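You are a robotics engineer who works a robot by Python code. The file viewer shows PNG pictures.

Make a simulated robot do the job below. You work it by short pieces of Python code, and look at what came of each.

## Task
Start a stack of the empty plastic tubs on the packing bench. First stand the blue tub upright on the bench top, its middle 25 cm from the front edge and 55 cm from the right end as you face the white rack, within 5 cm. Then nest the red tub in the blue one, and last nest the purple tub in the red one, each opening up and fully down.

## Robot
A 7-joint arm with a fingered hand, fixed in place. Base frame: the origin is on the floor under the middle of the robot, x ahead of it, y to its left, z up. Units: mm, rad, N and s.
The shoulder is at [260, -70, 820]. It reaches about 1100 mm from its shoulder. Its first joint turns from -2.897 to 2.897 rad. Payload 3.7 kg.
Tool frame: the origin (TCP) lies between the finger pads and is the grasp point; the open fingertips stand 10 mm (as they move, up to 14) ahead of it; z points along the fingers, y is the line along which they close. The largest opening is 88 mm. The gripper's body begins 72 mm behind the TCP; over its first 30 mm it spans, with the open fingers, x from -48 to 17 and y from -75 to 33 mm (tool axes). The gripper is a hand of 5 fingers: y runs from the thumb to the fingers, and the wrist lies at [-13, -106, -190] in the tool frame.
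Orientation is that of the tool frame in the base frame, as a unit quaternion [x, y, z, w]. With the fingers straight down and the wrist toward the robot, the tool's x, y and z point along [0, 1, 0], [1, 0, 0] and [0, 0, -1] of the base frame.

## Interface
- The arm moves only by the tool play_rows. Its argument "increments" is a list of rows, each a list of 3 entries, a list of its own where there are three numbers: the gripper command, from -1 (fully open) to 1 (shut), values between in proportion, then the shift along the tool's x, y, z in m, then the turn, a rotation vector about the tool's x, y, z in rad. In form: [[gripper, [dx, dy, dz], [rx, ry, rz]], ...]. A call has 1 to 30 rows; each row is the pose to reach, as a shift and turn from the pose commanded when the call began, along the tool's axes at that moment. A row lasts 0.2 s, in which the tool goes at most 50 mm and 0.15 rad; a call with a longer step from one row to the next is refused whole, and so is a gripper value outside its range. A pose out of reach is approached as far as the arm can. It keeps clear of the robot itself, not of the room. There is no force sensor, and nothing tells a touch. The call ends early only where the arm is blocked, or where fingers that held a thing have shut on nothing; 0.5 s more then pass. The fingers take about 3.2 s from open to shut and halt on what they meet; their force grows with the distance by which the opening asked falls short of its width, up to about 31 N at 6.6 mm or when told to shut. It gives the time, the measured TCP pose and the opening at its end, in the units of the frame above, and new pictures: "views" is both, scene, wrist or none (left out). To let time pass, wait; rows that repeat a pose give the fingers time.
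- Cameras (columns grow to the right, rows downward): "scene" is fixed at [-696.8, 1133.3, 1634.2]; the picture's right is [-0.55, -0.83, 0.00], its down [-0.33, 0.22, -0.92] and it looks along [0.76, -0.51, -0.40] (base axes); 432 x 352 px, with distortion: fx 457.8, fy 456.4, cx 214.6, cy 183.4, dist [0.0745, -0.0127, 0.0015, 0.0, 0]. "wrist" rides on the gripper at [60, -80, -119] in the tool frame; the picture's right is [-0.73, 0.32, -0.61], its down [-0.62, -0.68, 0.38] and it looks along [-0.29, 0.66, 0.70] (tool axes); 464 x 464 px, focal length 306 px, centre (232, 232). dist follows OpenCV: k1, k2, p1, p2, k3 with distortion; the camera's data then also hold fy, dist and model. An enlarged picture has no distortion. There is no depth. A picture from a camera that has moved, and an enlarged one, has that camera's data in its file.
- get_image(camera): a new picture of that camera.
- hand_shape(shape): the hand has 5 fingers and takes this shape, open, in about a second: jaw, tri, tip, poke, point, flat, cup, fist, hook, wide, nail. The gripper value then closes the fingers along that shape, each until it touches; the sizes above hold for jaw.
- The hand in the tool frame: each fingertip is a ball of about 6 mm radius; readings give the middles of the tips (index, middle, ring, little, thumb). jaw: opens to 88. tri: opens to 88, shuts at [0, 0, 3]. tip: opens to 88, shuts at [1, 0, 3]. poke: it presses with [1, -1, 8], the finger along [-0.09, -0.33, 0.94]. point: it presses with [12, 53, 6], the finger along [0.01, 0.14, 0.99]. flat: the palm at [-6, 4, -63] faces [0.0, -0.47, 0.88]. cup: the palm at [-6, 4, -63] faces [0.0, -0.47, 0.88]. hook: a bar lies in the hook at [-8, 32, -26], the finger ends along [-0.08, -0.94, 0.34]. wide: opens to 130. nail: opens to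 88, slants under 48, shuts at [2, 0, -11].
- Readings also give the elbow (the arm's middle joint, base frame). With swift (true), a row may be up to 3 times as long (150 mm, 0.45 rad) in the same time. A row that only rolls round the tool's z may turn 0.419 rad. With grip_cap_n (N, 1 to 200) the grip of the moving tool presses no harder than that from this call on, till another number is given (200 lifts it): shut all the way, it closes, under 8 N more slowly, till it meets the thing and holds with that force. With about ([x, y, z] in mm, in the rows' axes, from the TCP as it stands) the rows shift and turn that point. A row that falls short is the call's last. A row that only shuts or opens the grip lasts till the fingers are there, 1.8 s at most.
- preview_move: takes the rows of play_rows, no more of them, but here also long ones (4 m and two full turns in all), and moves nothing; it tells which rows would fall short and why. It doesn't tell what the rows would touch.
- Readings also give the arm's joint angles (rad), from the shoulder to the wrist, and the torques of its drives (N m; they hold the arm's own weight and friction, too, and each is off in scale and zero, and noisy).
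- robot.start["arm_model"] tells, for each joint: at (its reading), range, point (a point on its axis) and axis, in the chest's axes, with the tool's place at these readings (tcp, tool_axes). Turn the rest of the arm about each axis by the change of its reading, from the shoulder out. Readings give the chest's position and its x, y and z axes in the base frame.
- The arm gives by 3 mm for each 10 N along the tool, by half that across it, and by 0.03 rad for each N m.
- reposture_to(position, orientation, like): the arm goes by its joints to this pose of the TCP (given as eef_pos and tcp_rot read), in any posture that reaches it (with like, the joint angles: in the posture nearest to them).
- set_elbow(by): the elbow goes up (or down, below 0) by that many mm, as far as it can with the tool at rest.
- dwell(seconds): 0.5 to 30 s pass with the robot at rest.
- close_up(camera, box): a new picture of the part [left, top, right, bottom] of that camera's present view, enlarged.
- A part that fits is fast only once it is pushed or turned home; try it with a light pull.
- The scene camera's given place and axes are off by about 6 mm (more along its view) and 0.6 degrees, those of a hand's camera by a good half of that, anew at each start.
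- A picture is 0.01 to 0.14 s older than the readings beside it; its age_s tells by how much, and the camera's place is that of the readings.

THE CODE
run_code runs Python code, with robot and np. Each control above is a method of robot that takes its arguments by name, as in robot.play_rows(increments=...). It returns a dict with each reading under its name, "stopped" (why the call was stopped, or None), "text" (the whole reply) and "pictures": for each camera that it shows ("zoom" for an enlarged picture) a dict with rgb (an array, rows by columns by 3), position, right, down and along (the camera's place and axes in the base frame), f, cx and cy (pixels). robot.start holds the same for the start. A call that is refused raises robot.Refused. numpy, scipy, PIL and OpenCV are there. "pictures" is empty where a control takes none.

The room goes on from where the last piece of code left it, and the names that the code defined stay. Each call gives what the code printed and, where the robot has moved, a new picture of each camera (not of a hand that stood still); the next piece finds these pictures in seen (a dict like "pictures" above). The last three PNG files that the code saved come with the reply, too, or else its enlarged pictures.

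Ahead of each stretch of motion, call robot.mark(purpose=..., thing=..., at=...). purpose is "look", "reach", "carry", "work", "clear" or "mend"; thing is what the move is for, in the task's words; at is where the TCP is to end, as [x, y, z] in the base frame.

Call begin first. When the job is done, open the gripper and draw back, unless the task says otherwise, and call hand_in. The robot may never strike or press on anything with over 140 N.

Request:
begin()

```text
The code runs in /workdir/runs/start0.
time_s: 0.0
eef_pos: [575.6, -136.2, 1306.3]
tcp_rot: [0.707, 0.708, 0.0, 0.0]
grip_width: 87.9
shape: jaw
fingertips: [[4.8, 48.9, 1.7], [-8.8, 49.9, 3.2], [-23.4, 50.3, 0.4], [-35.7, 47.9, -16.1], [-0.5, -50.3, 0.8]]
joint angles: [-0.007, -0.374, -0.182, 1.457, 0.045, 1.415, -0.176]
joint torques: [-0.65, -0.02, 0.95, -7.91, 0.08, -0.54, 0.07]
elbow: [128.4, -79.0, 1268.8]
chest position: [259.6, -0.2, 818.3]
chest axes: [[1.0, 0.0004, -0.0007], [-0.0004, 1.0, 0.0004], [0.0007, -0.0004, 1.0]]
at 0 s; pictures: scene, wrist
```

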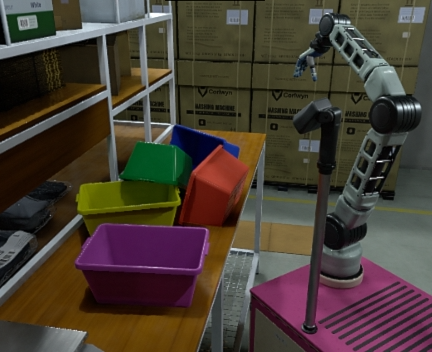

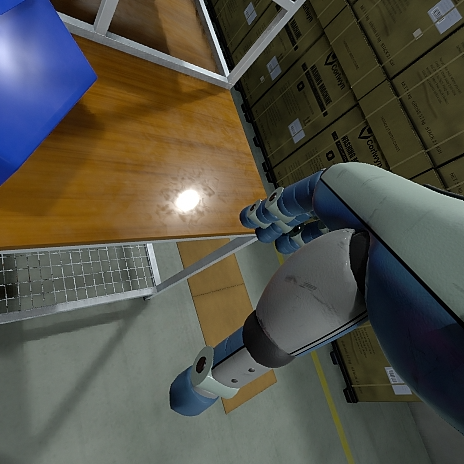

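```python
import json
s=robot.start
print({k:(v if k!='pictures' else None) for k,v in s.items() if k!='text'})
for c,p in s['pictures'].items():
    print(c,{k:v for k,v in p.items() if k!='rgb'})
from PIL import Image
r=robot.close_up(camera='scene',box=[60,110,280,320])
print(r['text'])
z=r['pictures']['zoom']
print({k:v for k,v in z.items() if k!='rgb'}, z['rgb'].shape)
```

```text
{'stopped': None, 'time_s': 0.0, 'eef_pos': [575.6, -136.2, 1306.3], 'tcp_rot': [0.707, 0.708, 0.0, 0.0], 'grip_width': 87.9, 'shape': 'jaw', 'fingertips': [[4.8, 48.9, 1.7], [-8.8, 49.9, 3.2], [-23.4, 50.3, 0.4], [-35.7, 47.9, -16.1], [-0.5, -50.3, 0.8]], 'joint angles': [-0.007, -0.374, -0.182, 1.457, 0.045, 1.415, -0.176], 'joint torques': [-0.65, -0.02, 0.95, -7.91, 0.08, -0.54, 0.07], 'elbow': [128.4, -79.0, 1268.8], 'chest position': [259.6, -0.2, 818.3], 'chest axes': [[1.0, 0.0004, -0.0007], [-0.0004, 1.0, 0.0004], [0.0007, -0.0004, 1.0]], 'pictures': None, 'arm_model': {'at': [-0.00698, -0.37333, -0.18064, 1.457, 0.0452, 1.41564, -0.17575], 'range': [[-2.86234, 2.86234], [-1.46608, 2.05949], [-2.56563, 2.56563], [0.03491, 2.56563], [-2.86234, 2.86234], [-2.00713, 2.00713], [-3.00197, 3.00197]], 'point': [[-0.5, -69.7, -159.5], [-0.6, -69.7, 0.5], [-51.7, -70.0, 130.8], [-132.6, -77.9, 449.8], [-37.0, -100.0, 548.0], [207.6, -148.5, 678.2], [249.7, -148.5, 622.3]], 'axis': [[0.0007, -0.0004, -1.0], [-0.0069, 1.0, -0.0004], [-0.3653, -0.0021, 0.9309], [0.1605, 0.9849, 0.0652], [0.8696, -0.1724, 0.4627], [0.1392, 0.9847, 0.1052], [0.6024, 0.0001, -0.7982]], 'slides': [False, False, False, False, False, False, False], 'tcp': [313.6, -135.9, 488.4], 'tool_axes': [[-0.0004, 1.0, -0.0002], [1.0, 0.0004, 0.0007], [0.0007, -0.0002, -1.0]]}}
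scene {'position': array([-696.8, 1133.3, 1634.2]), 'right': array([-0.5535, -0.8329,  0.    ]), 'down': array([-0.3349,  0.2225, -0.9156]), 'along': array([ 0.7626, -0.5067, -0.4021]), 'f': 457.8, 'cx': 214.6, 'cy': 183.4, 'fy': 456.4, 'dist': array([ 0.0745, -0.0127,  0.0015,  0.    ,  0.    ]), 'model': 'radial', 'age_s': 0.086}
wrist {'position': array([ 496.4,  -78.5, 1425. ]), 'right': array([ 0.3237, -0.7261,  0.6068]), 'down': array([-0.6807, -0.6241, -0.3836]), 'along': array([ 0.6572, -0.289 , -0.6962]), 'f': 305.9, 'cx': 232.0, 'cy': 232.0, 'age_s': 0.045}
1.67 times; it has an f, cx and cy of its own
{'position': array([-696.8, 1133.3, 1634.2]), 'right': array([-0.5535, -0.8329,  0.    ]), 'down': array([-0.3349,  0.2225, -0.9156]), 'along': array([ 0.7626, -0.5067, -0.4021]), 'f': 763.9, 'cx': 289.3, 'cy': 122.5, 'age_s': 0.086} (349, 432, 3)
at 0 s; pictures: 002_zoom.png
```

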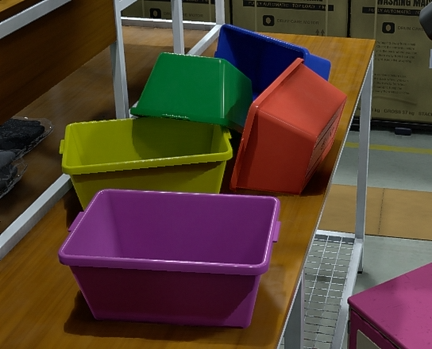

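```python
import cv2
def zoom(cam,box,name=None,up=2):
    r=robot.close_up(camera=cam,box=box)
    z=r['pictures']['zoom']
    if name:
        im=cv2.resize(z['rgb'],None,fx=up,fy=up,interpolation=cv2.INTER_CUBIC)
        Image.fromarray(im).save(name)
    return z
Z={}
Z['heap']=zoom('scene',[150,115,275,235],'a.png',up=2.5)
Z['blue']=zoom('scene',[160,115,250,185],'b.png',up=2.5)
Z['red']=zoom('scene',[168,140,268,232],'c.png',up=2.5)
for k,z in Z.items(): print(k,z['f'],z['cx'],z['cy'],z['rgb'].shape)
```

```text
heap 1330.2 221.9 199.0 (349, 432, 3)
blue 2198.4 261.8 335.3 (349, 432, 3)
red 1735.1 203.0 164.9 (349, 432, 3)
at 0 s; pictures: a.png, b.png, c.png
```

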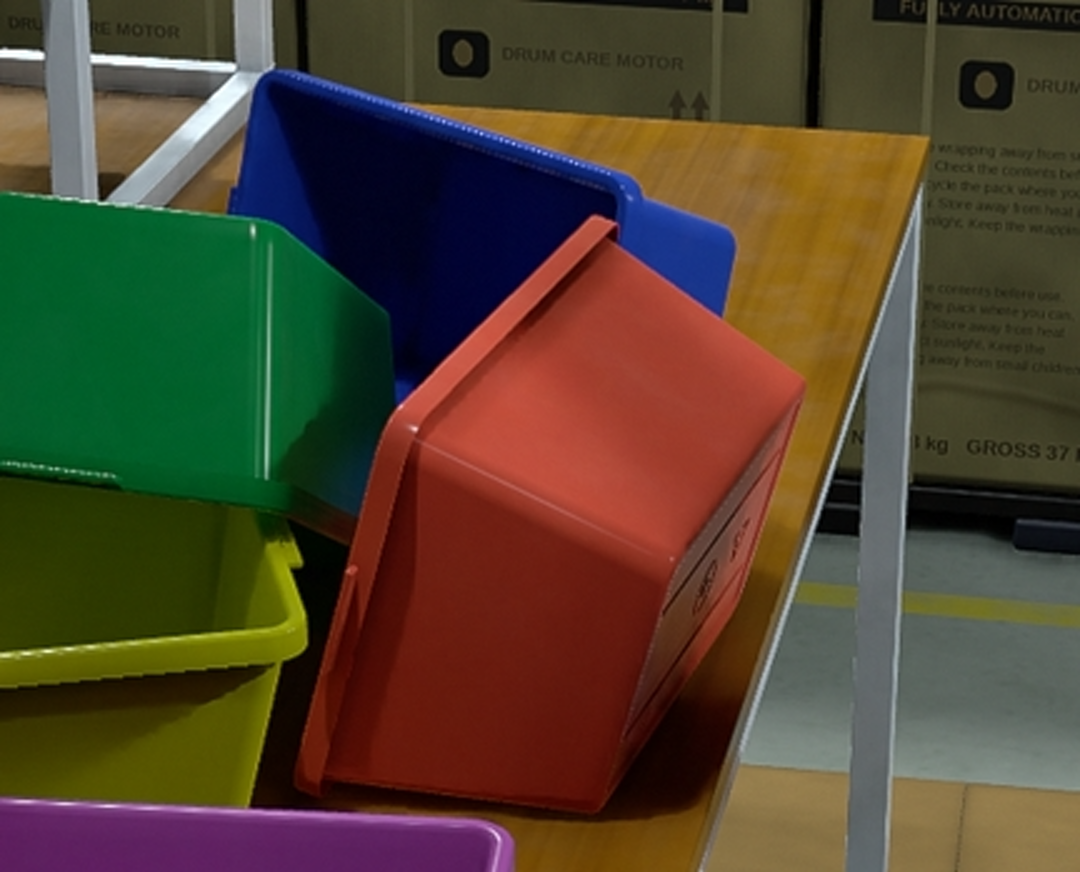

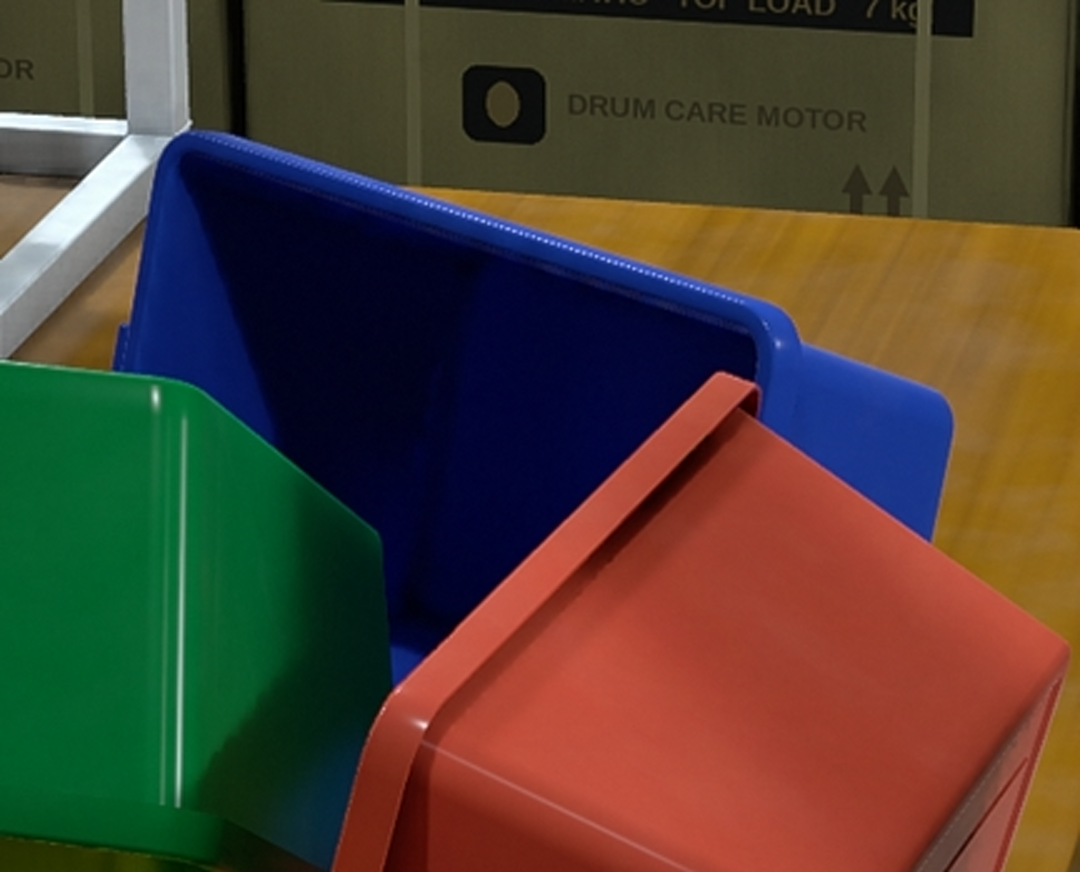

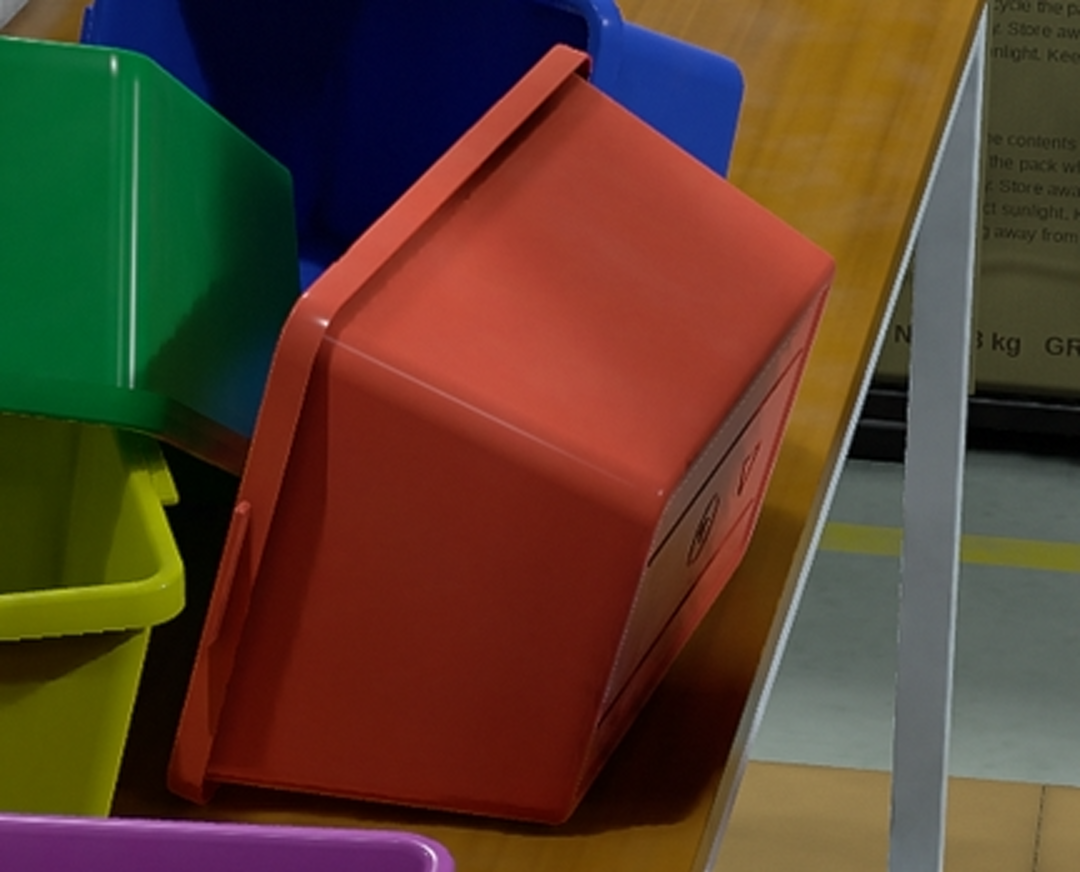

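```python
Z['purple']=zoom('scene',[68,205,218,320],'a.png',up=2.5)
Z['yg']=zoom('scene',[68,130,208,245],'b.png',up=2.5)
Z['w0']=zoom('wrist',[0,0,300,300],'c.png',up=2.5)
for k,z in Z.items(): print(k,z['f'],z['cx'],z['cy'],z['rgb'].shape)
```

```text
heap 1330.2 221.9 199.0 (349, 432, 3)
blue 2198.4 261.8 335.3 (349, 432, 3)
red 1735.1 203.0 164.9 (349, 432, 3)
purple 1328.3 422.1 -53.8 (349, 432, 3)
yg 1388.5 446.6 162.3 (349, 432, 3)
w0 473.2 358.8 358.8 (464, 464, 3)
at 0 s; pictures: a.png, b.png, c.png
```

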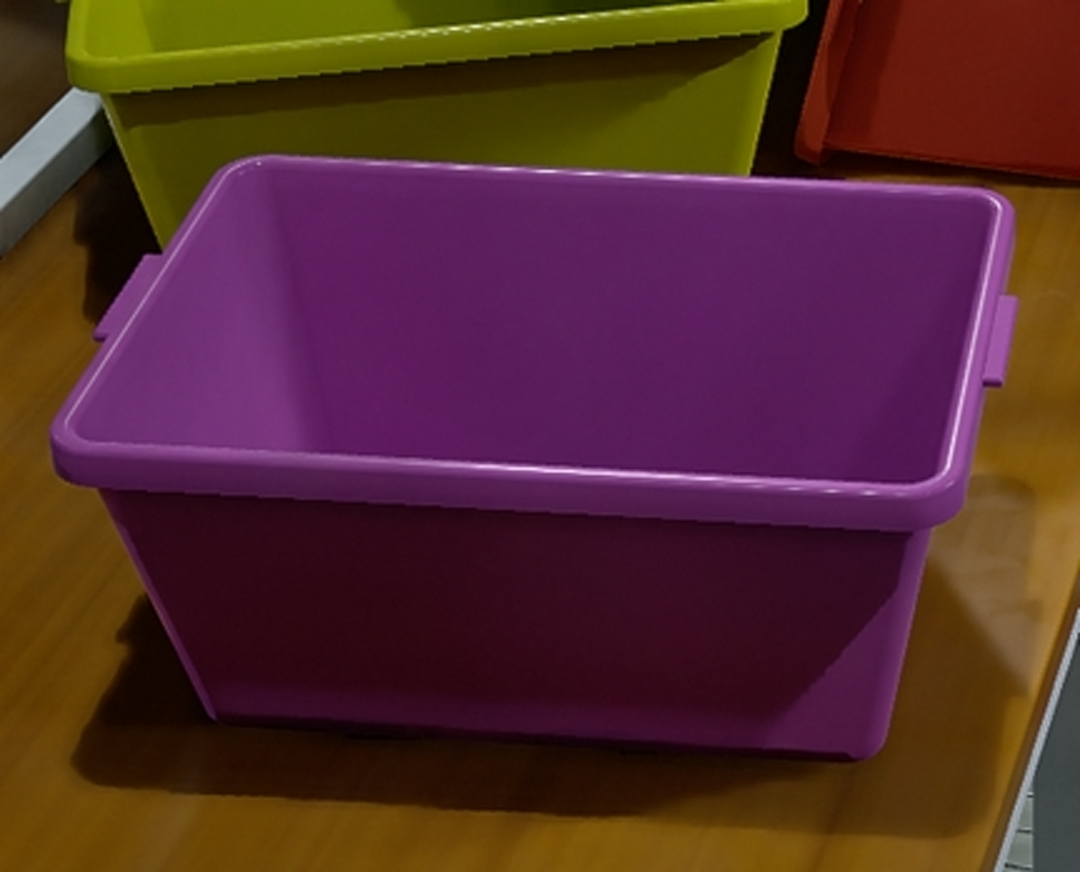

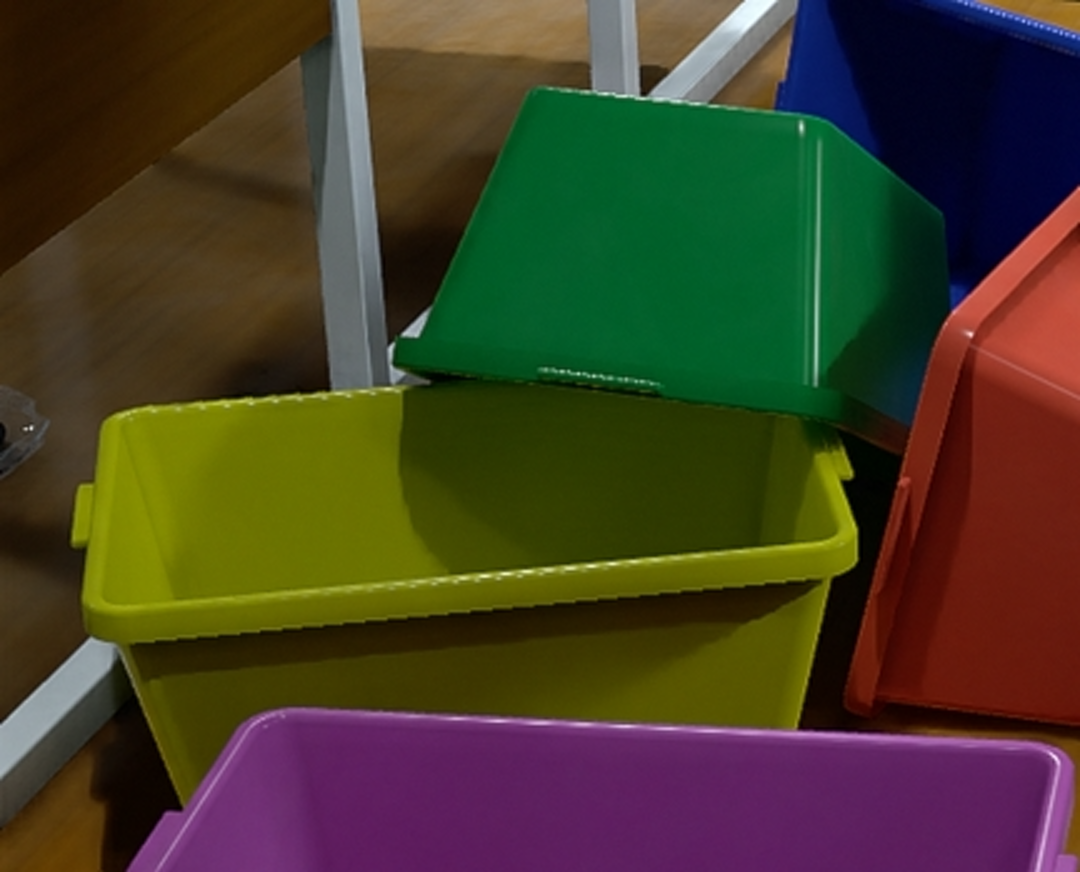

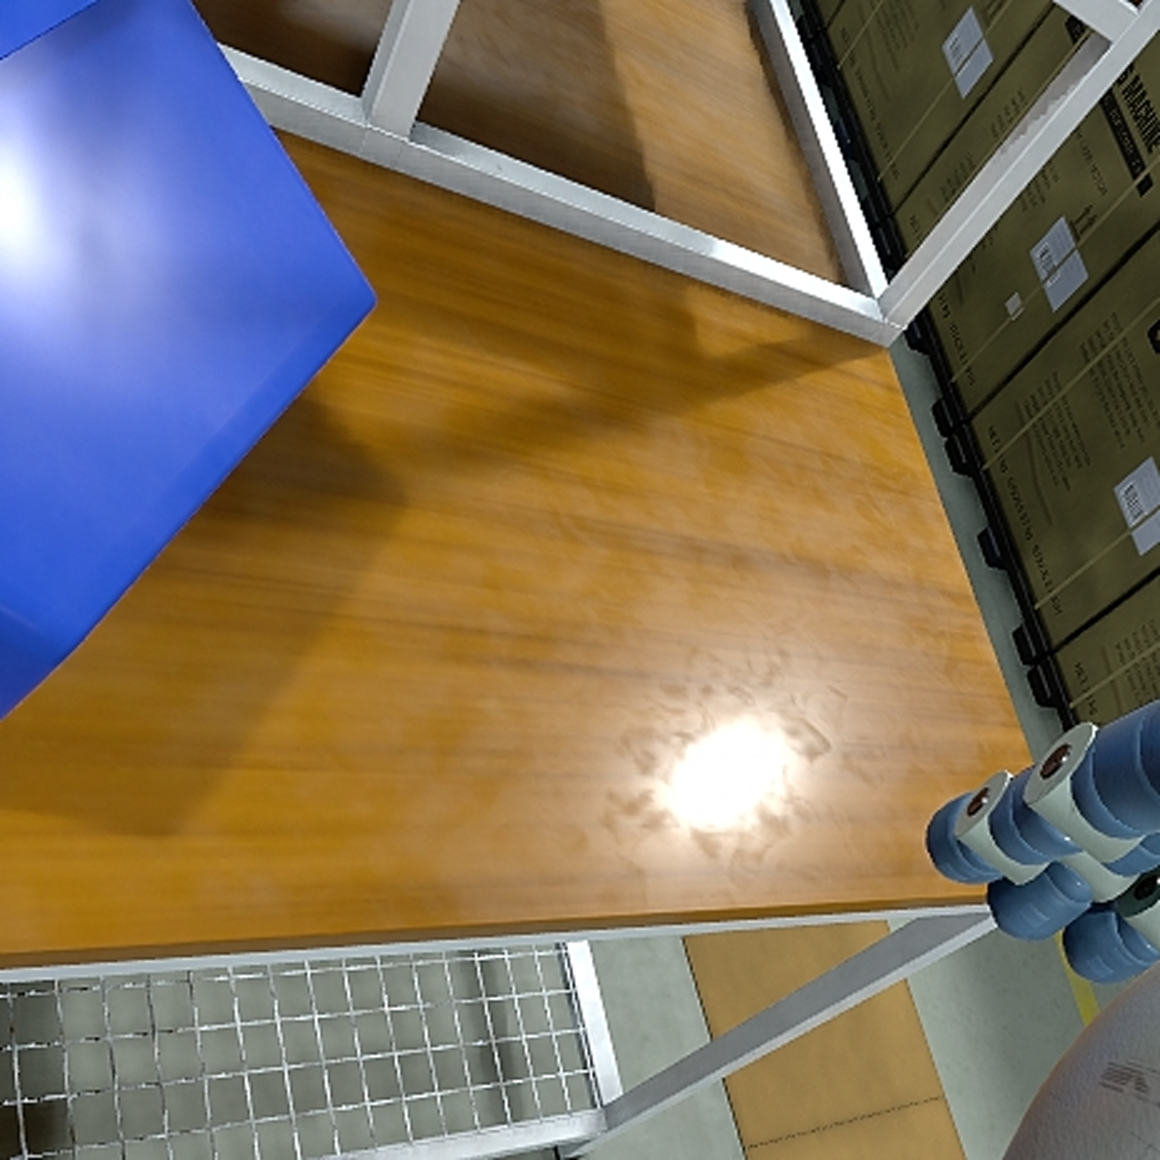

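```python
np.set_printoptions(precision=3,suppress=True)
from scipy.spatial.transform import Rotation as Rot
from scipy.optimize import least_squares
def ray(z,u,v,up=2.5):
    u=(u+0.5)/up-0.5; v=(v+0.5)/up-0.5
    d=z['along']+z['right']*(u-z['cx'])/z['f']+z['down']*(v-z['cy'])/z.get('fy',z['f'])
    return np.array(z['position'],float),d/np.linalg.norm(d)
def proj(z,P,up=2.5):
    P=np.atleast_2d(P)-z['position']
    w=P@z['along']
    u=P@z['right']/w*z['f']+z['cx']; v=P@z['down']/w*z.get('fy',z['f'])+z['cy']
    return np.stack([(u+0.5)*up-0.5,(v+0.5)*up-0.5],-1)
def hit(z,u,v,h,up=2.5):
    o,d=ray(z,u,v,up); return o+d*(h-o[2])/d[2]
def tri(rays):
    A=np.zeros((3,3));b=np.zeros(3)
    for o,d in rays:
        M=np.eye(3)-np.outer(d,d);A+=M;b+=M@o
    P=np.linalg.solve(A,b)
    return P,[np.linalg.norm(np.cross(P-o,d)) for o,d in rays]
for h in [700,750,800,850,900]:
    print(h)
    print(' scene corner',hit(Z['heap'],930,137,h),'front',hit(Z['heap'],694,870,h),'right end',hit(Z['heap'],420,104,h))
    print(' wrist front',hit(Z['w0'],0,953,h),hit(Z['w0'],980,896,h),'right end',hit(Z['w0'],1033,765,h),hit(Z['w0'],888,348,h))
print(tri([ray(Z['heap'],735,232),ray(Z['w0'],55,650)]))
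```

```text
700
 scene corner [1577.126 -794.956  700.   ] front [603.443 176.761 700.   ] right end [1928.22  -455.165  700.   ]
 wrist front [730.8    65.236 700.   ] [1251.655 -454.135  700.   ] right end [1453.403 -453.531  700.   ] [1842.394  -68.783  700.   ]
750
 scene corner [1455.421 -691.753  750.   ] front [533.852 227.956 750.   ] right end [1787.725 -370.148  750.   ]
 wrist front [714.635  55.323 750.   ] [1199.568 -428.229  750.   ] right end [1387.403 -427.667  750.   ] [1749.567  -69.453  750.   ]
800
 scene corner [1333.717 -588.549  800.   ] front [464.261 279.152 800.   ] right end [1647.229 -285.13   800.   ]
 wrist front [698.469  45.41  800.   ] [1147.482 -402.323  800.   ] right end [1321.403 -401.803  800.   ] [1656.74   -70.123  800.   ]
850
 scene corner [1212.013 -485.346  850.   ] front [394.669 330.348 850.   ] right end [1506.733 -200.113  850.   ]
 wrist front [682.304  35.497 850.   ] [1095.395 -376.417  850.   ] right end [1255.403 -375.938  850.   ] [1563.913  -70.793  850.   ]
900
 scene corner [1090.308 -382.142  900.   ] front [325.078 381.543 900.   ] right end [1366.238 -115.095  900.   ]
 wrist front [666.138  25.585 900.   ] [1043.309 -350.511  900.   ] right end [1189.402 -350.074  900.   ] [1471.086  -71.464  900.   ]
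(array([ 722.449,   64.691, 1016.254]), [np.float64(4.383826073694249), np.float64(4.383826073694199)])
at 0 s; pictures: none, as the robot has not moved
```

```python
Z['hand']=zoom('scene',[275,25,355,95],None)
def toolpose(r):
    return np.array(r['eef_pos'],float),Rot.from_quat(r['tcp_rot']).as_matrix()
p,R=toolpose(s)
tips=np.array(s['fingertips'])@R.T+p
def show(z,name,pts=None,lines=None,up=2.5,gain=1.0,col=(255,255,0)):
    im=cv2.resize(z['rgb'],None,fx=up,fy=up,interpolation=cv2.INTER_CUBIC).astype(float)
    im=np.clip(255*(im/255)**(1/gain),0,255).astype(np.uint8).copy()
    if pts is not None:
        for q in proj(z,pts,up):
            if np.all(np.abs(q)<1e4): cv2.circle(im,(int(round(q[0])),int(round(q[1]))),3,(255,0,0),-1)
    if lines is not None:
        for L in lines:
            L=np.asarray(L)
            w=(L-z['position'])@z['along']
            q=proj(z,L,up)
            for i in range(len(q)-1):
                if w[i]>15 and w[i+1]>15 and np.all(np.abs(q[i:i+2])<1e5):
                    cv2.line(im,tuple(np.round(q[i]*4).astype(int).tolist()),tuple(np.round(q[i+1]*4).astype(int).tolist()),col,1,cv2.LINE_AA,2)
    Image.fromarray(im).save(name)
show(Z['hand'],'a.png',tips,gain=1.6)
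W0=s['pictures']['wrist']
show(W0,'b.png',tips,gain=1.2)
Z['full']=zoom('scene',[0,0,432,352],None)
show(Z['full'],'c.png',tips,gain=1.4,up=3)
print(Z['full']['f'],Z['full']['cx'],Z['full']['cy'])
```

```text
457.9 214.5 182.0
at 0 s; pictures: a.png, b.png, c.png
```

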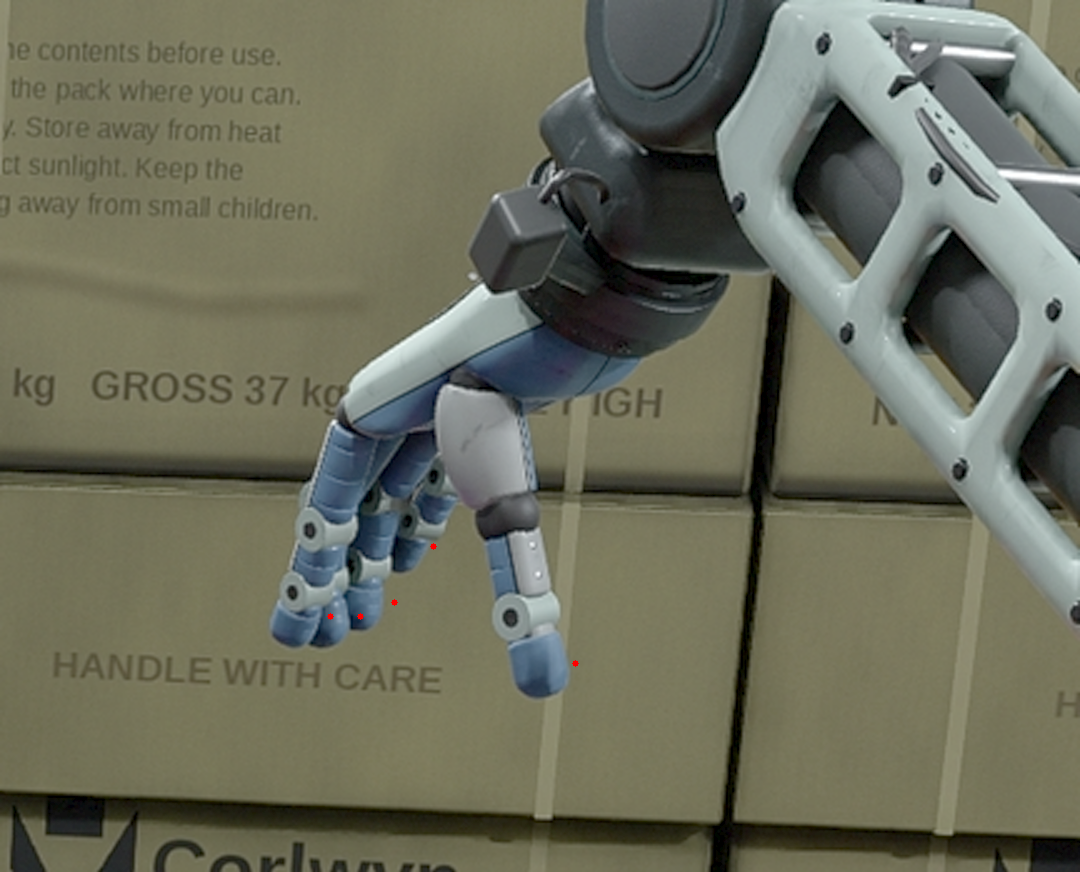

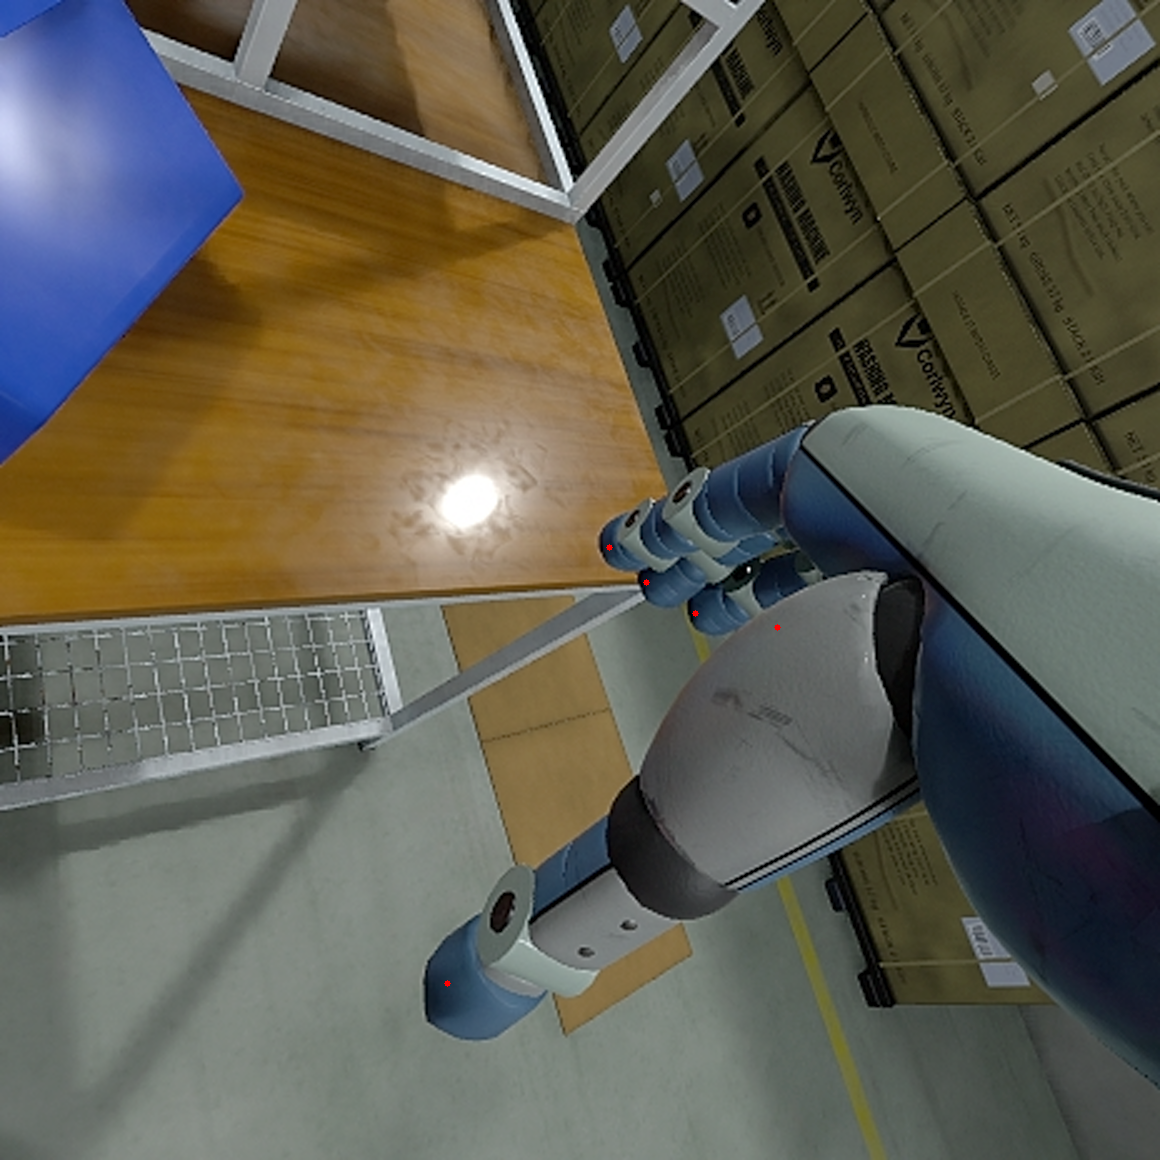

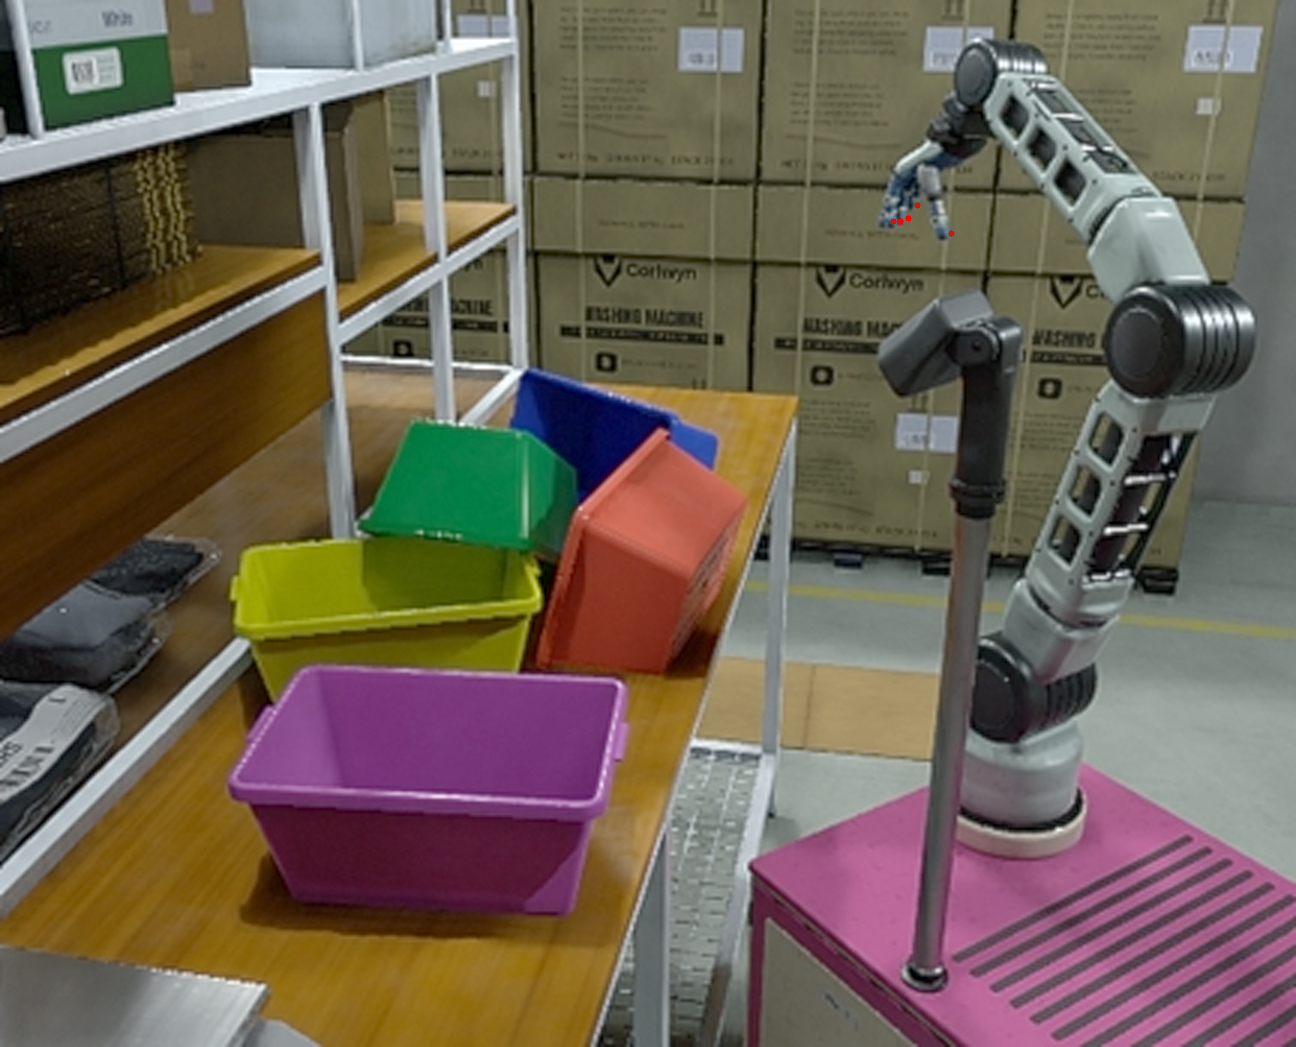

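```python
Z['s1']=zoom('scene',[225,205,325,285],None); show(Z['s1'],'a.png',gain=1.4)
Z['s2']=zoom('scene',[100,55,205,145],None); show(Z['s2'],'b.png',gain=1.4)
Z['s3']=zoom('scene',[230,75,330,165],None); show(Z['s3'],'c.png',gain=1.6)
```

```text
at 0 s; pictures: a.png, b.png, c.png
```

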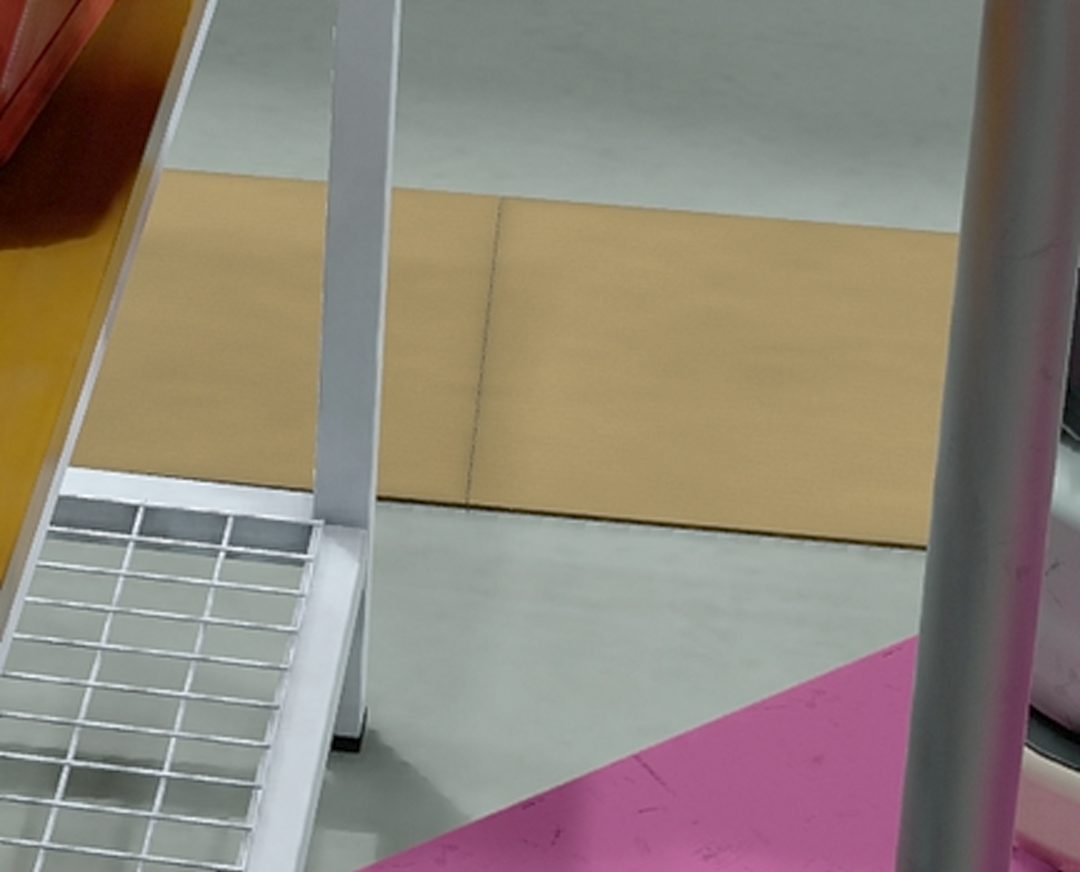

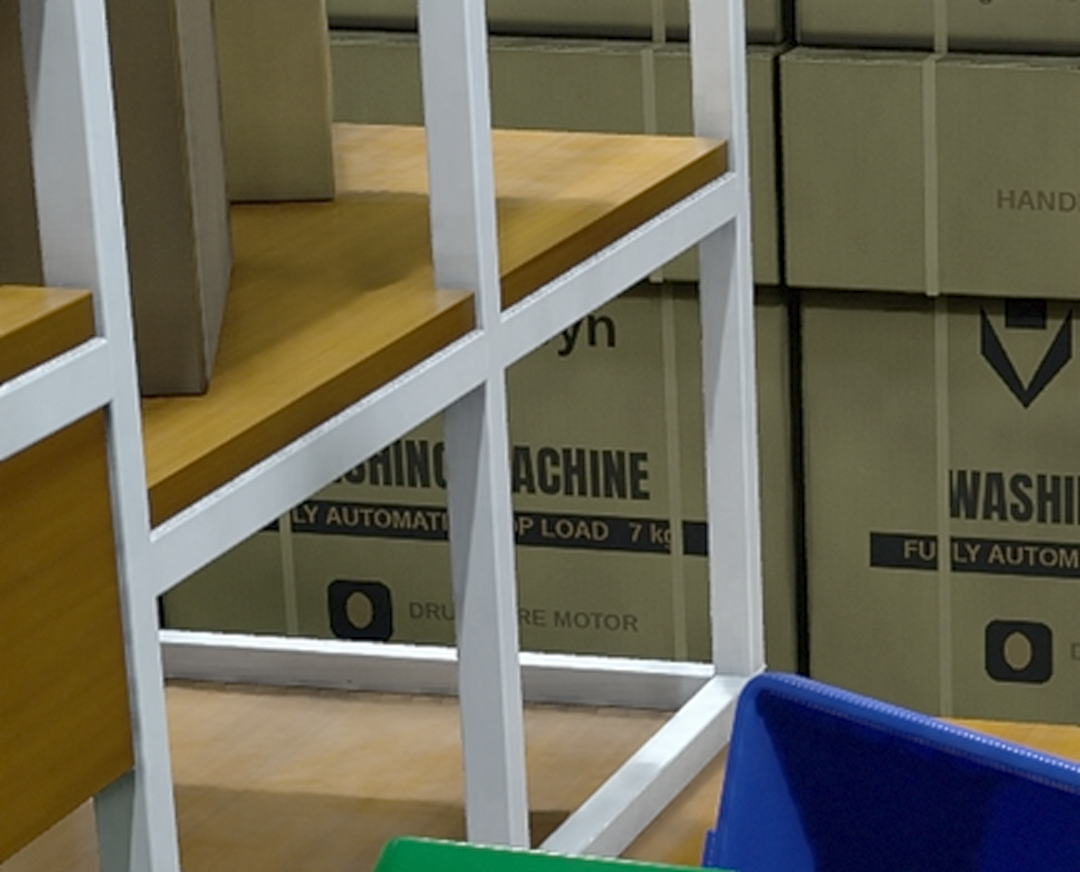

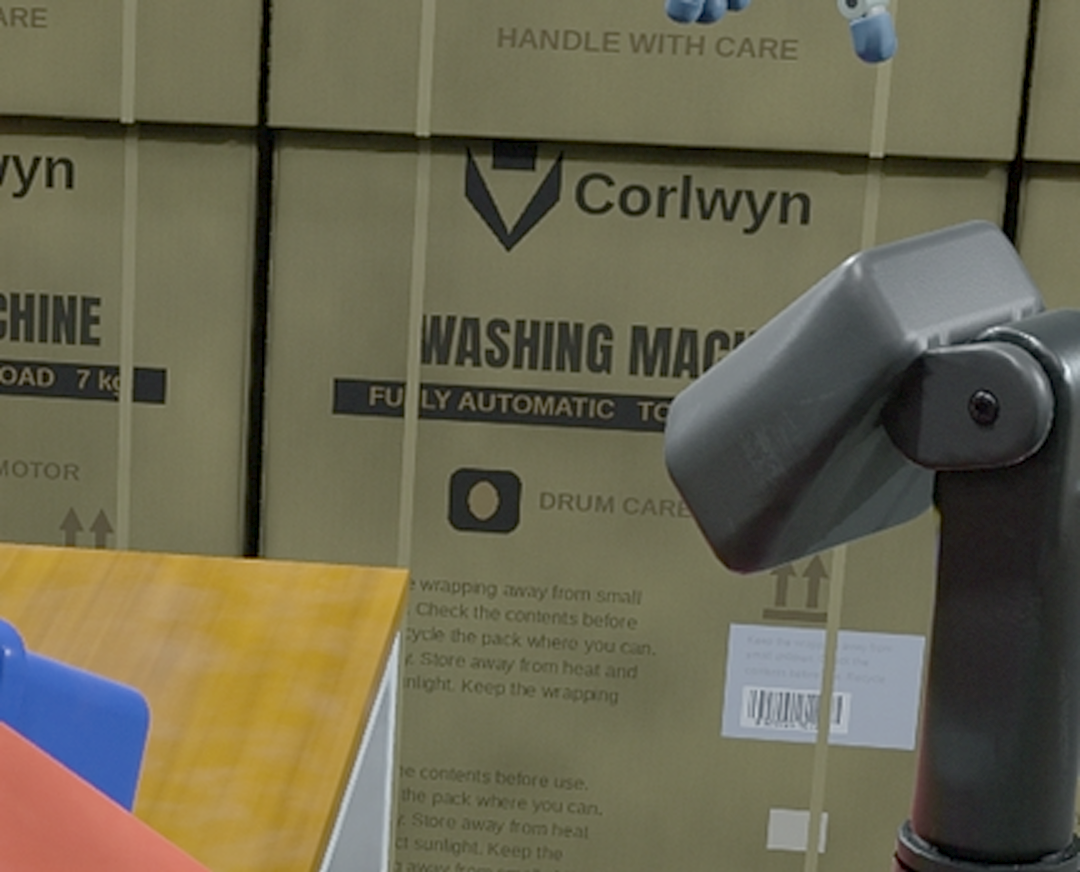

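```python
Z['w1']=zoom('wrist',[130,200,290,360],None); show(Z['w1'],'a.png',gain=1.2)
Z['w2']=zoom('wrist',[190,0,370,180],None); show(Z['w2'],'b.png',gain=1.5)
```

```text
at 0 s; pictures: a.png, b.png
```

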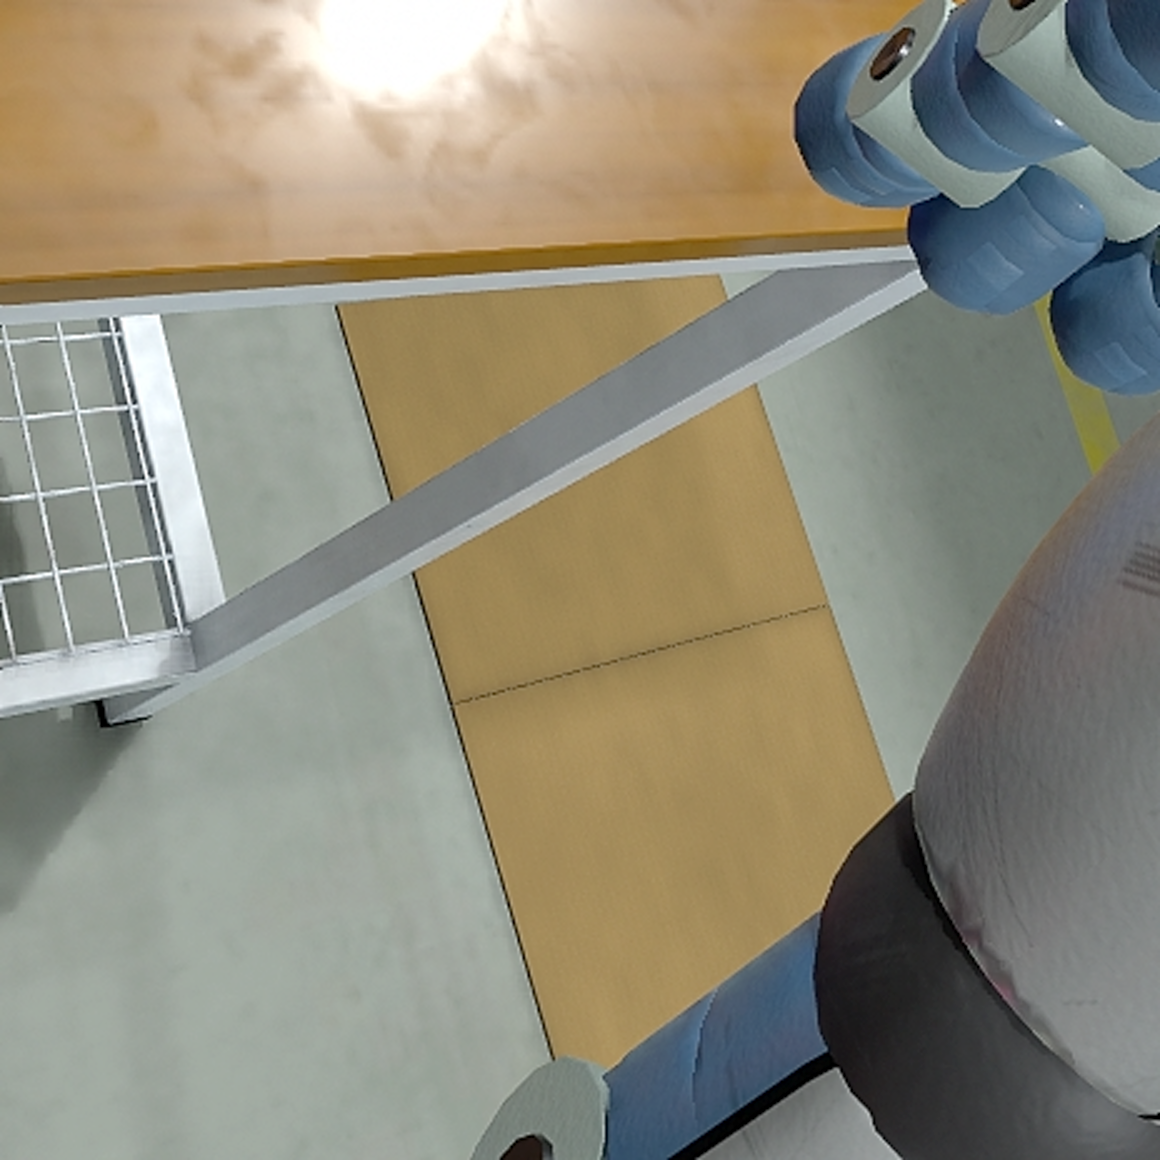

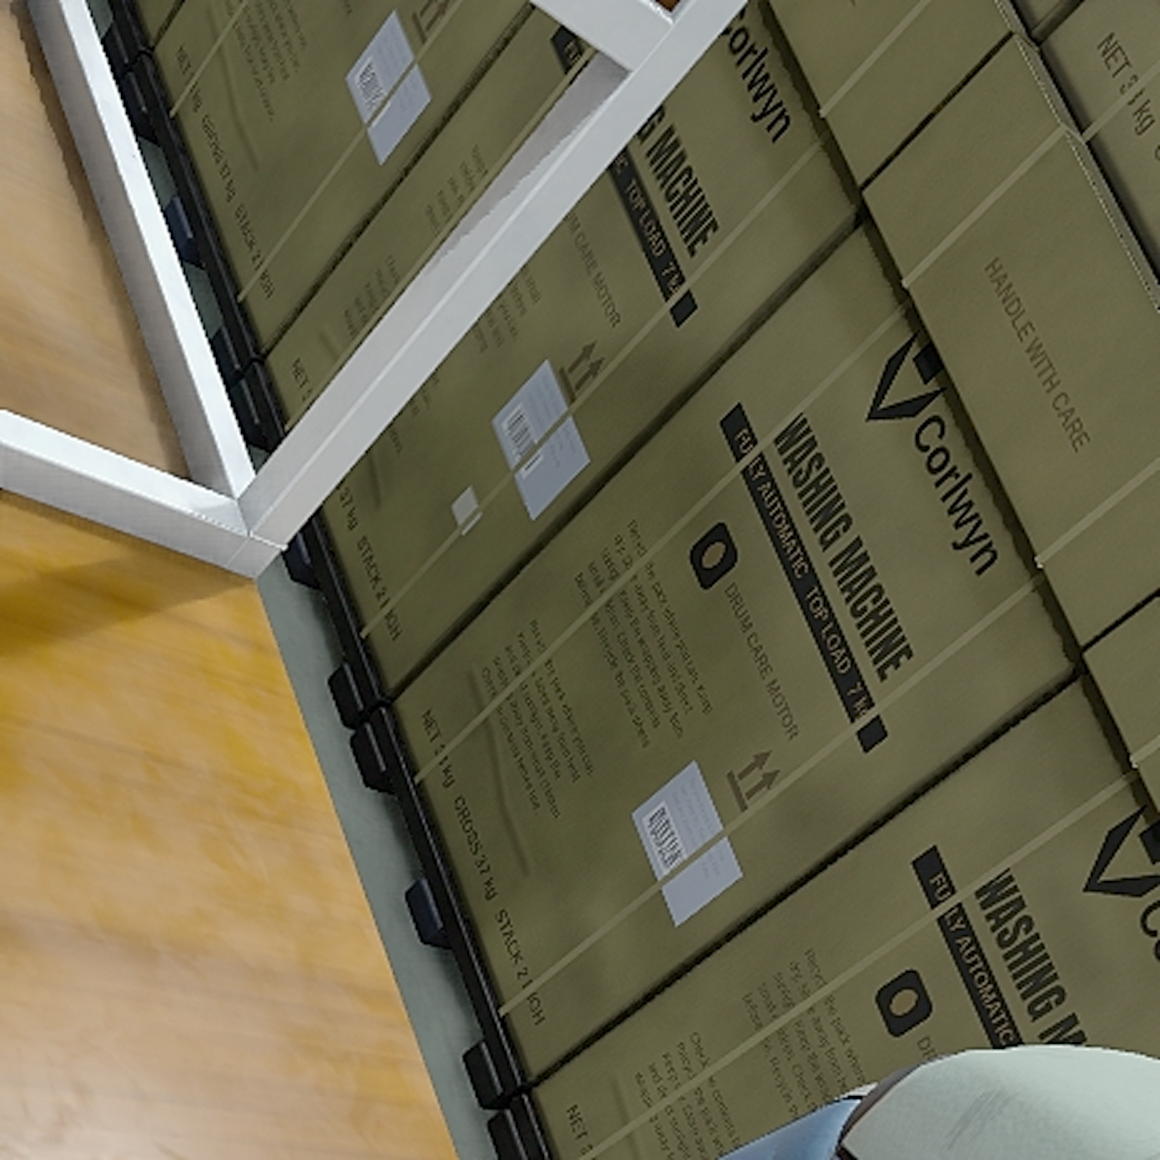

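```python
Z['W0']=W0
p0,R0=toolpose(s)
for k in Z:
    Z[k]['kind']='wrist' if k.lower().startswith('w') else 'scene'
    if Z[k]['kind']=='wrist': Z[k]['Rt']=R0
def corr(z,cs,cw):
    z2=dict(z)
    A=np.stack([z['right'],z['down'],z['along']],1)
    c=cs if z['kind']=='scene' else cw
    A2=A@Rot.from_rotvec(c[3:6]).as_matrix()
    z2['position']=z['position']+A@c[:3]
    z2['right'],z2['down'],z2['along']=A2.T
    return z2
corrs=[(('s1',468,505),('w1',455,704),5),(('s1',500,198),('w1',828,605),5),(('s1',364,530),('w1',196,670),None),(('s1',360,752),('w1',102,727),0),
(('s2',716,675),('w2',236,500),None),(('s2',737,217),('w2',630,70),None),(('s2',735,173),('w2',672,17),None),
(('s2',1027,408),('w2',866,419),None),(('s3',508,251),('w2',1083,890),None),(('s2',1018,651),('w2',713,555),None),(('s3',484,500),('w2',903,1003),None)]
for a,b,h in corrs: print(tri([ray(Z[a[0]],*a[1:]),ray(Z[b[0]],*b[1:])]))
front=[('heap',927,137),('heap',692,870),('s1',0,590),('s1',192,0),('purple',1080,562),('purple',976,870),('w0',0,953),('w1',0,281),('w1',905,228)]
rend=[('heap',927,137),('heap',420,104),('s3',0,545),('s3',408,570),('w2',257,582),('w2',457,1158)]
vert=[(('s1',392,0),('s1',370,500)),(('w1',910,272),('w1',200,672)),(('s2',745,0),('s2',764,665)),(('s2',486,0),('s2',530,845)),(('s2',107,0),('s2',179,870)),(('w2',250,535),('w2',690,15))]
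handobs=[(0,(293,626)),(1,(326,626)),(2,(362,611)),(4,(539,675))]
def res(x):
    cs,cw=x[:6],x[6:12]; h,th,nf,er=x[12:16]
    C={k:corr(Z[k],cs,cw) for k in Z}
    out=list(cs[:3]/np.array([5,5,9]))+list(cs[3:]/0.008)+list(cw[:3]/2.5)+list(cw[3:]/0.005)
    for a,b,hh in corrs:
        r1,r2=ray(C[a[0]],*a[1:]),ray(C[b[0]],*b[1:])
        P,_=tri([r1,r2]); nn=np.cross(r1[1],r2[1]);nn/=np.linalg.norm(nn)
        out.append((r1[0]-r2[0])@nn/(0.0012*np.linalg.norm(P-r2[0])))
        if hh is not None: out.append((P[2]-hh)/5)
    e=np.array([np.cos(th),np.sin(th),0]);n=np.array([-np.sin(th),np.cos(th),0])
    for k,u,v in front: out.append((hit(C[k],u,v,h)@n-nf)/1.5)
    for k,u,v in rend: out.append((hit(C[k],u,v,h)@e-er)/2.5)
    for a,b in vert:
        d1=ray(C[a[0]],*a[1:])[1];d2=ray(C[b[0]],*b[1:])[1];nn=np.cross(d1,d2);nn/=np.linalg.norm(nn)
        out.append(nn[2]/0.004)
    for i,q in handobs: out+=list((proj(C['hand'],tips[i])[0]-q)/8)
    return np.array(out)
x0=np.r_[np.zeros(12),875,-np.pi/4,500,1121]
sol=least_squares(res,x0,x_scale=np.r_[[5]*3,[.01]*3,[3]*3,[.005]*3,5,.01,5,5],loss='soft_l1')
print(sol.x[:6],sol.x[6:12],sol.x[12:],np.degrees(sol.x[13]));print(sol.fun)
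cov=np.linalg.inv(sol.jac.T@sol.jac);print(np.sqrt(np.diag(cov)))
CS,CW=sol.x[:6],sol.x[6:12];BH,BTH,BNF,BER=sol.x[12:16]
```

```text
(array([1297.826, -630.466,  -23.355]), [np.float64(5.544818500137093), np.float64(5.544818500137483)])
(array([1596.618, -907.766,  -26.885]), [np.float64(5.76224253254508), np.float64(5.762242532545178)])
(array([1125.779, -403.897,  128.64 ]), [np.float64(6.078532200244035), np.float64(6.078532200244101)])
(array([1123.298, -405.676,  -18.7  ]), [np.float64(5.596871313710043), np.float64(5.5968713137099915)])
(array([1509.88 ,  -38.339,  902.791]), [np.float64(0.5692037315818037), np.float64(0.5692037315822606)])
(array([1494.017,  -53.612, 1168.28 ]), [np.float64(2.0022295691437786), np.float64(2.002229569143863)])
(array([1493.304,  -53.039, 1192.453]), [np.float64(1.999693152690653), np.float64(1.9996931526905486)])
(array([1484.571, -226.881, 1098.487]), [np.float64(58.0414658511011), np.float64(58.041465851100696)])
(array([ 901.84 , -250.916, 1209.827]), [np.float64(77.8325255914362), np.float64(77.8325255914359)])
(array([1532.227, -236.732,  965.582]), [np.float64(83.69405182608648), np.float64(83.69405182608638)])
(array([ 998.806, -303.053, 1085.609]), [np.float64(110.69158621275879), np.float64(110.69158621275879)])
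[   0.969    2.207 -113.917   -0.012   -0.004   -0.009] [-0.111  8.155  1.985 -0.092  0.001  0.307] [ 849.31    -0.781  504.151 1136.754] -44.76318329462035
[  0.194   0.441 -12.657  -1.527  -0.491  -1.181  -0.044   3.262   0.794
 -18.421   0.247  61.379  24.623   5.73   71.256  22.228   0.704 -12.563
  -0.367  27.082   4.554   0.646 -19.447 -29.15  -31.264 -49.807   0.549
  -1.596  -0.481  -0.098   0.135   0.753  46.148   0.164 -70.368   0.629
  -1.813  -1.61    1.035  63.621  -0.62   -2.418  37.589   0.106   0.084
   0.978 -45.008   1.294  -0.001   0.717  -0.024   0.307   0.192  -1.08
  -0.017]
[ 4.942  5.491 13.824  0.003  0.003  0.003  2.499  4.1    3.574  0.014
  0.005  0.048  5.719  0.003  2.819  9.548]
at 0 s; pictures: none, as the robot has not moved
```

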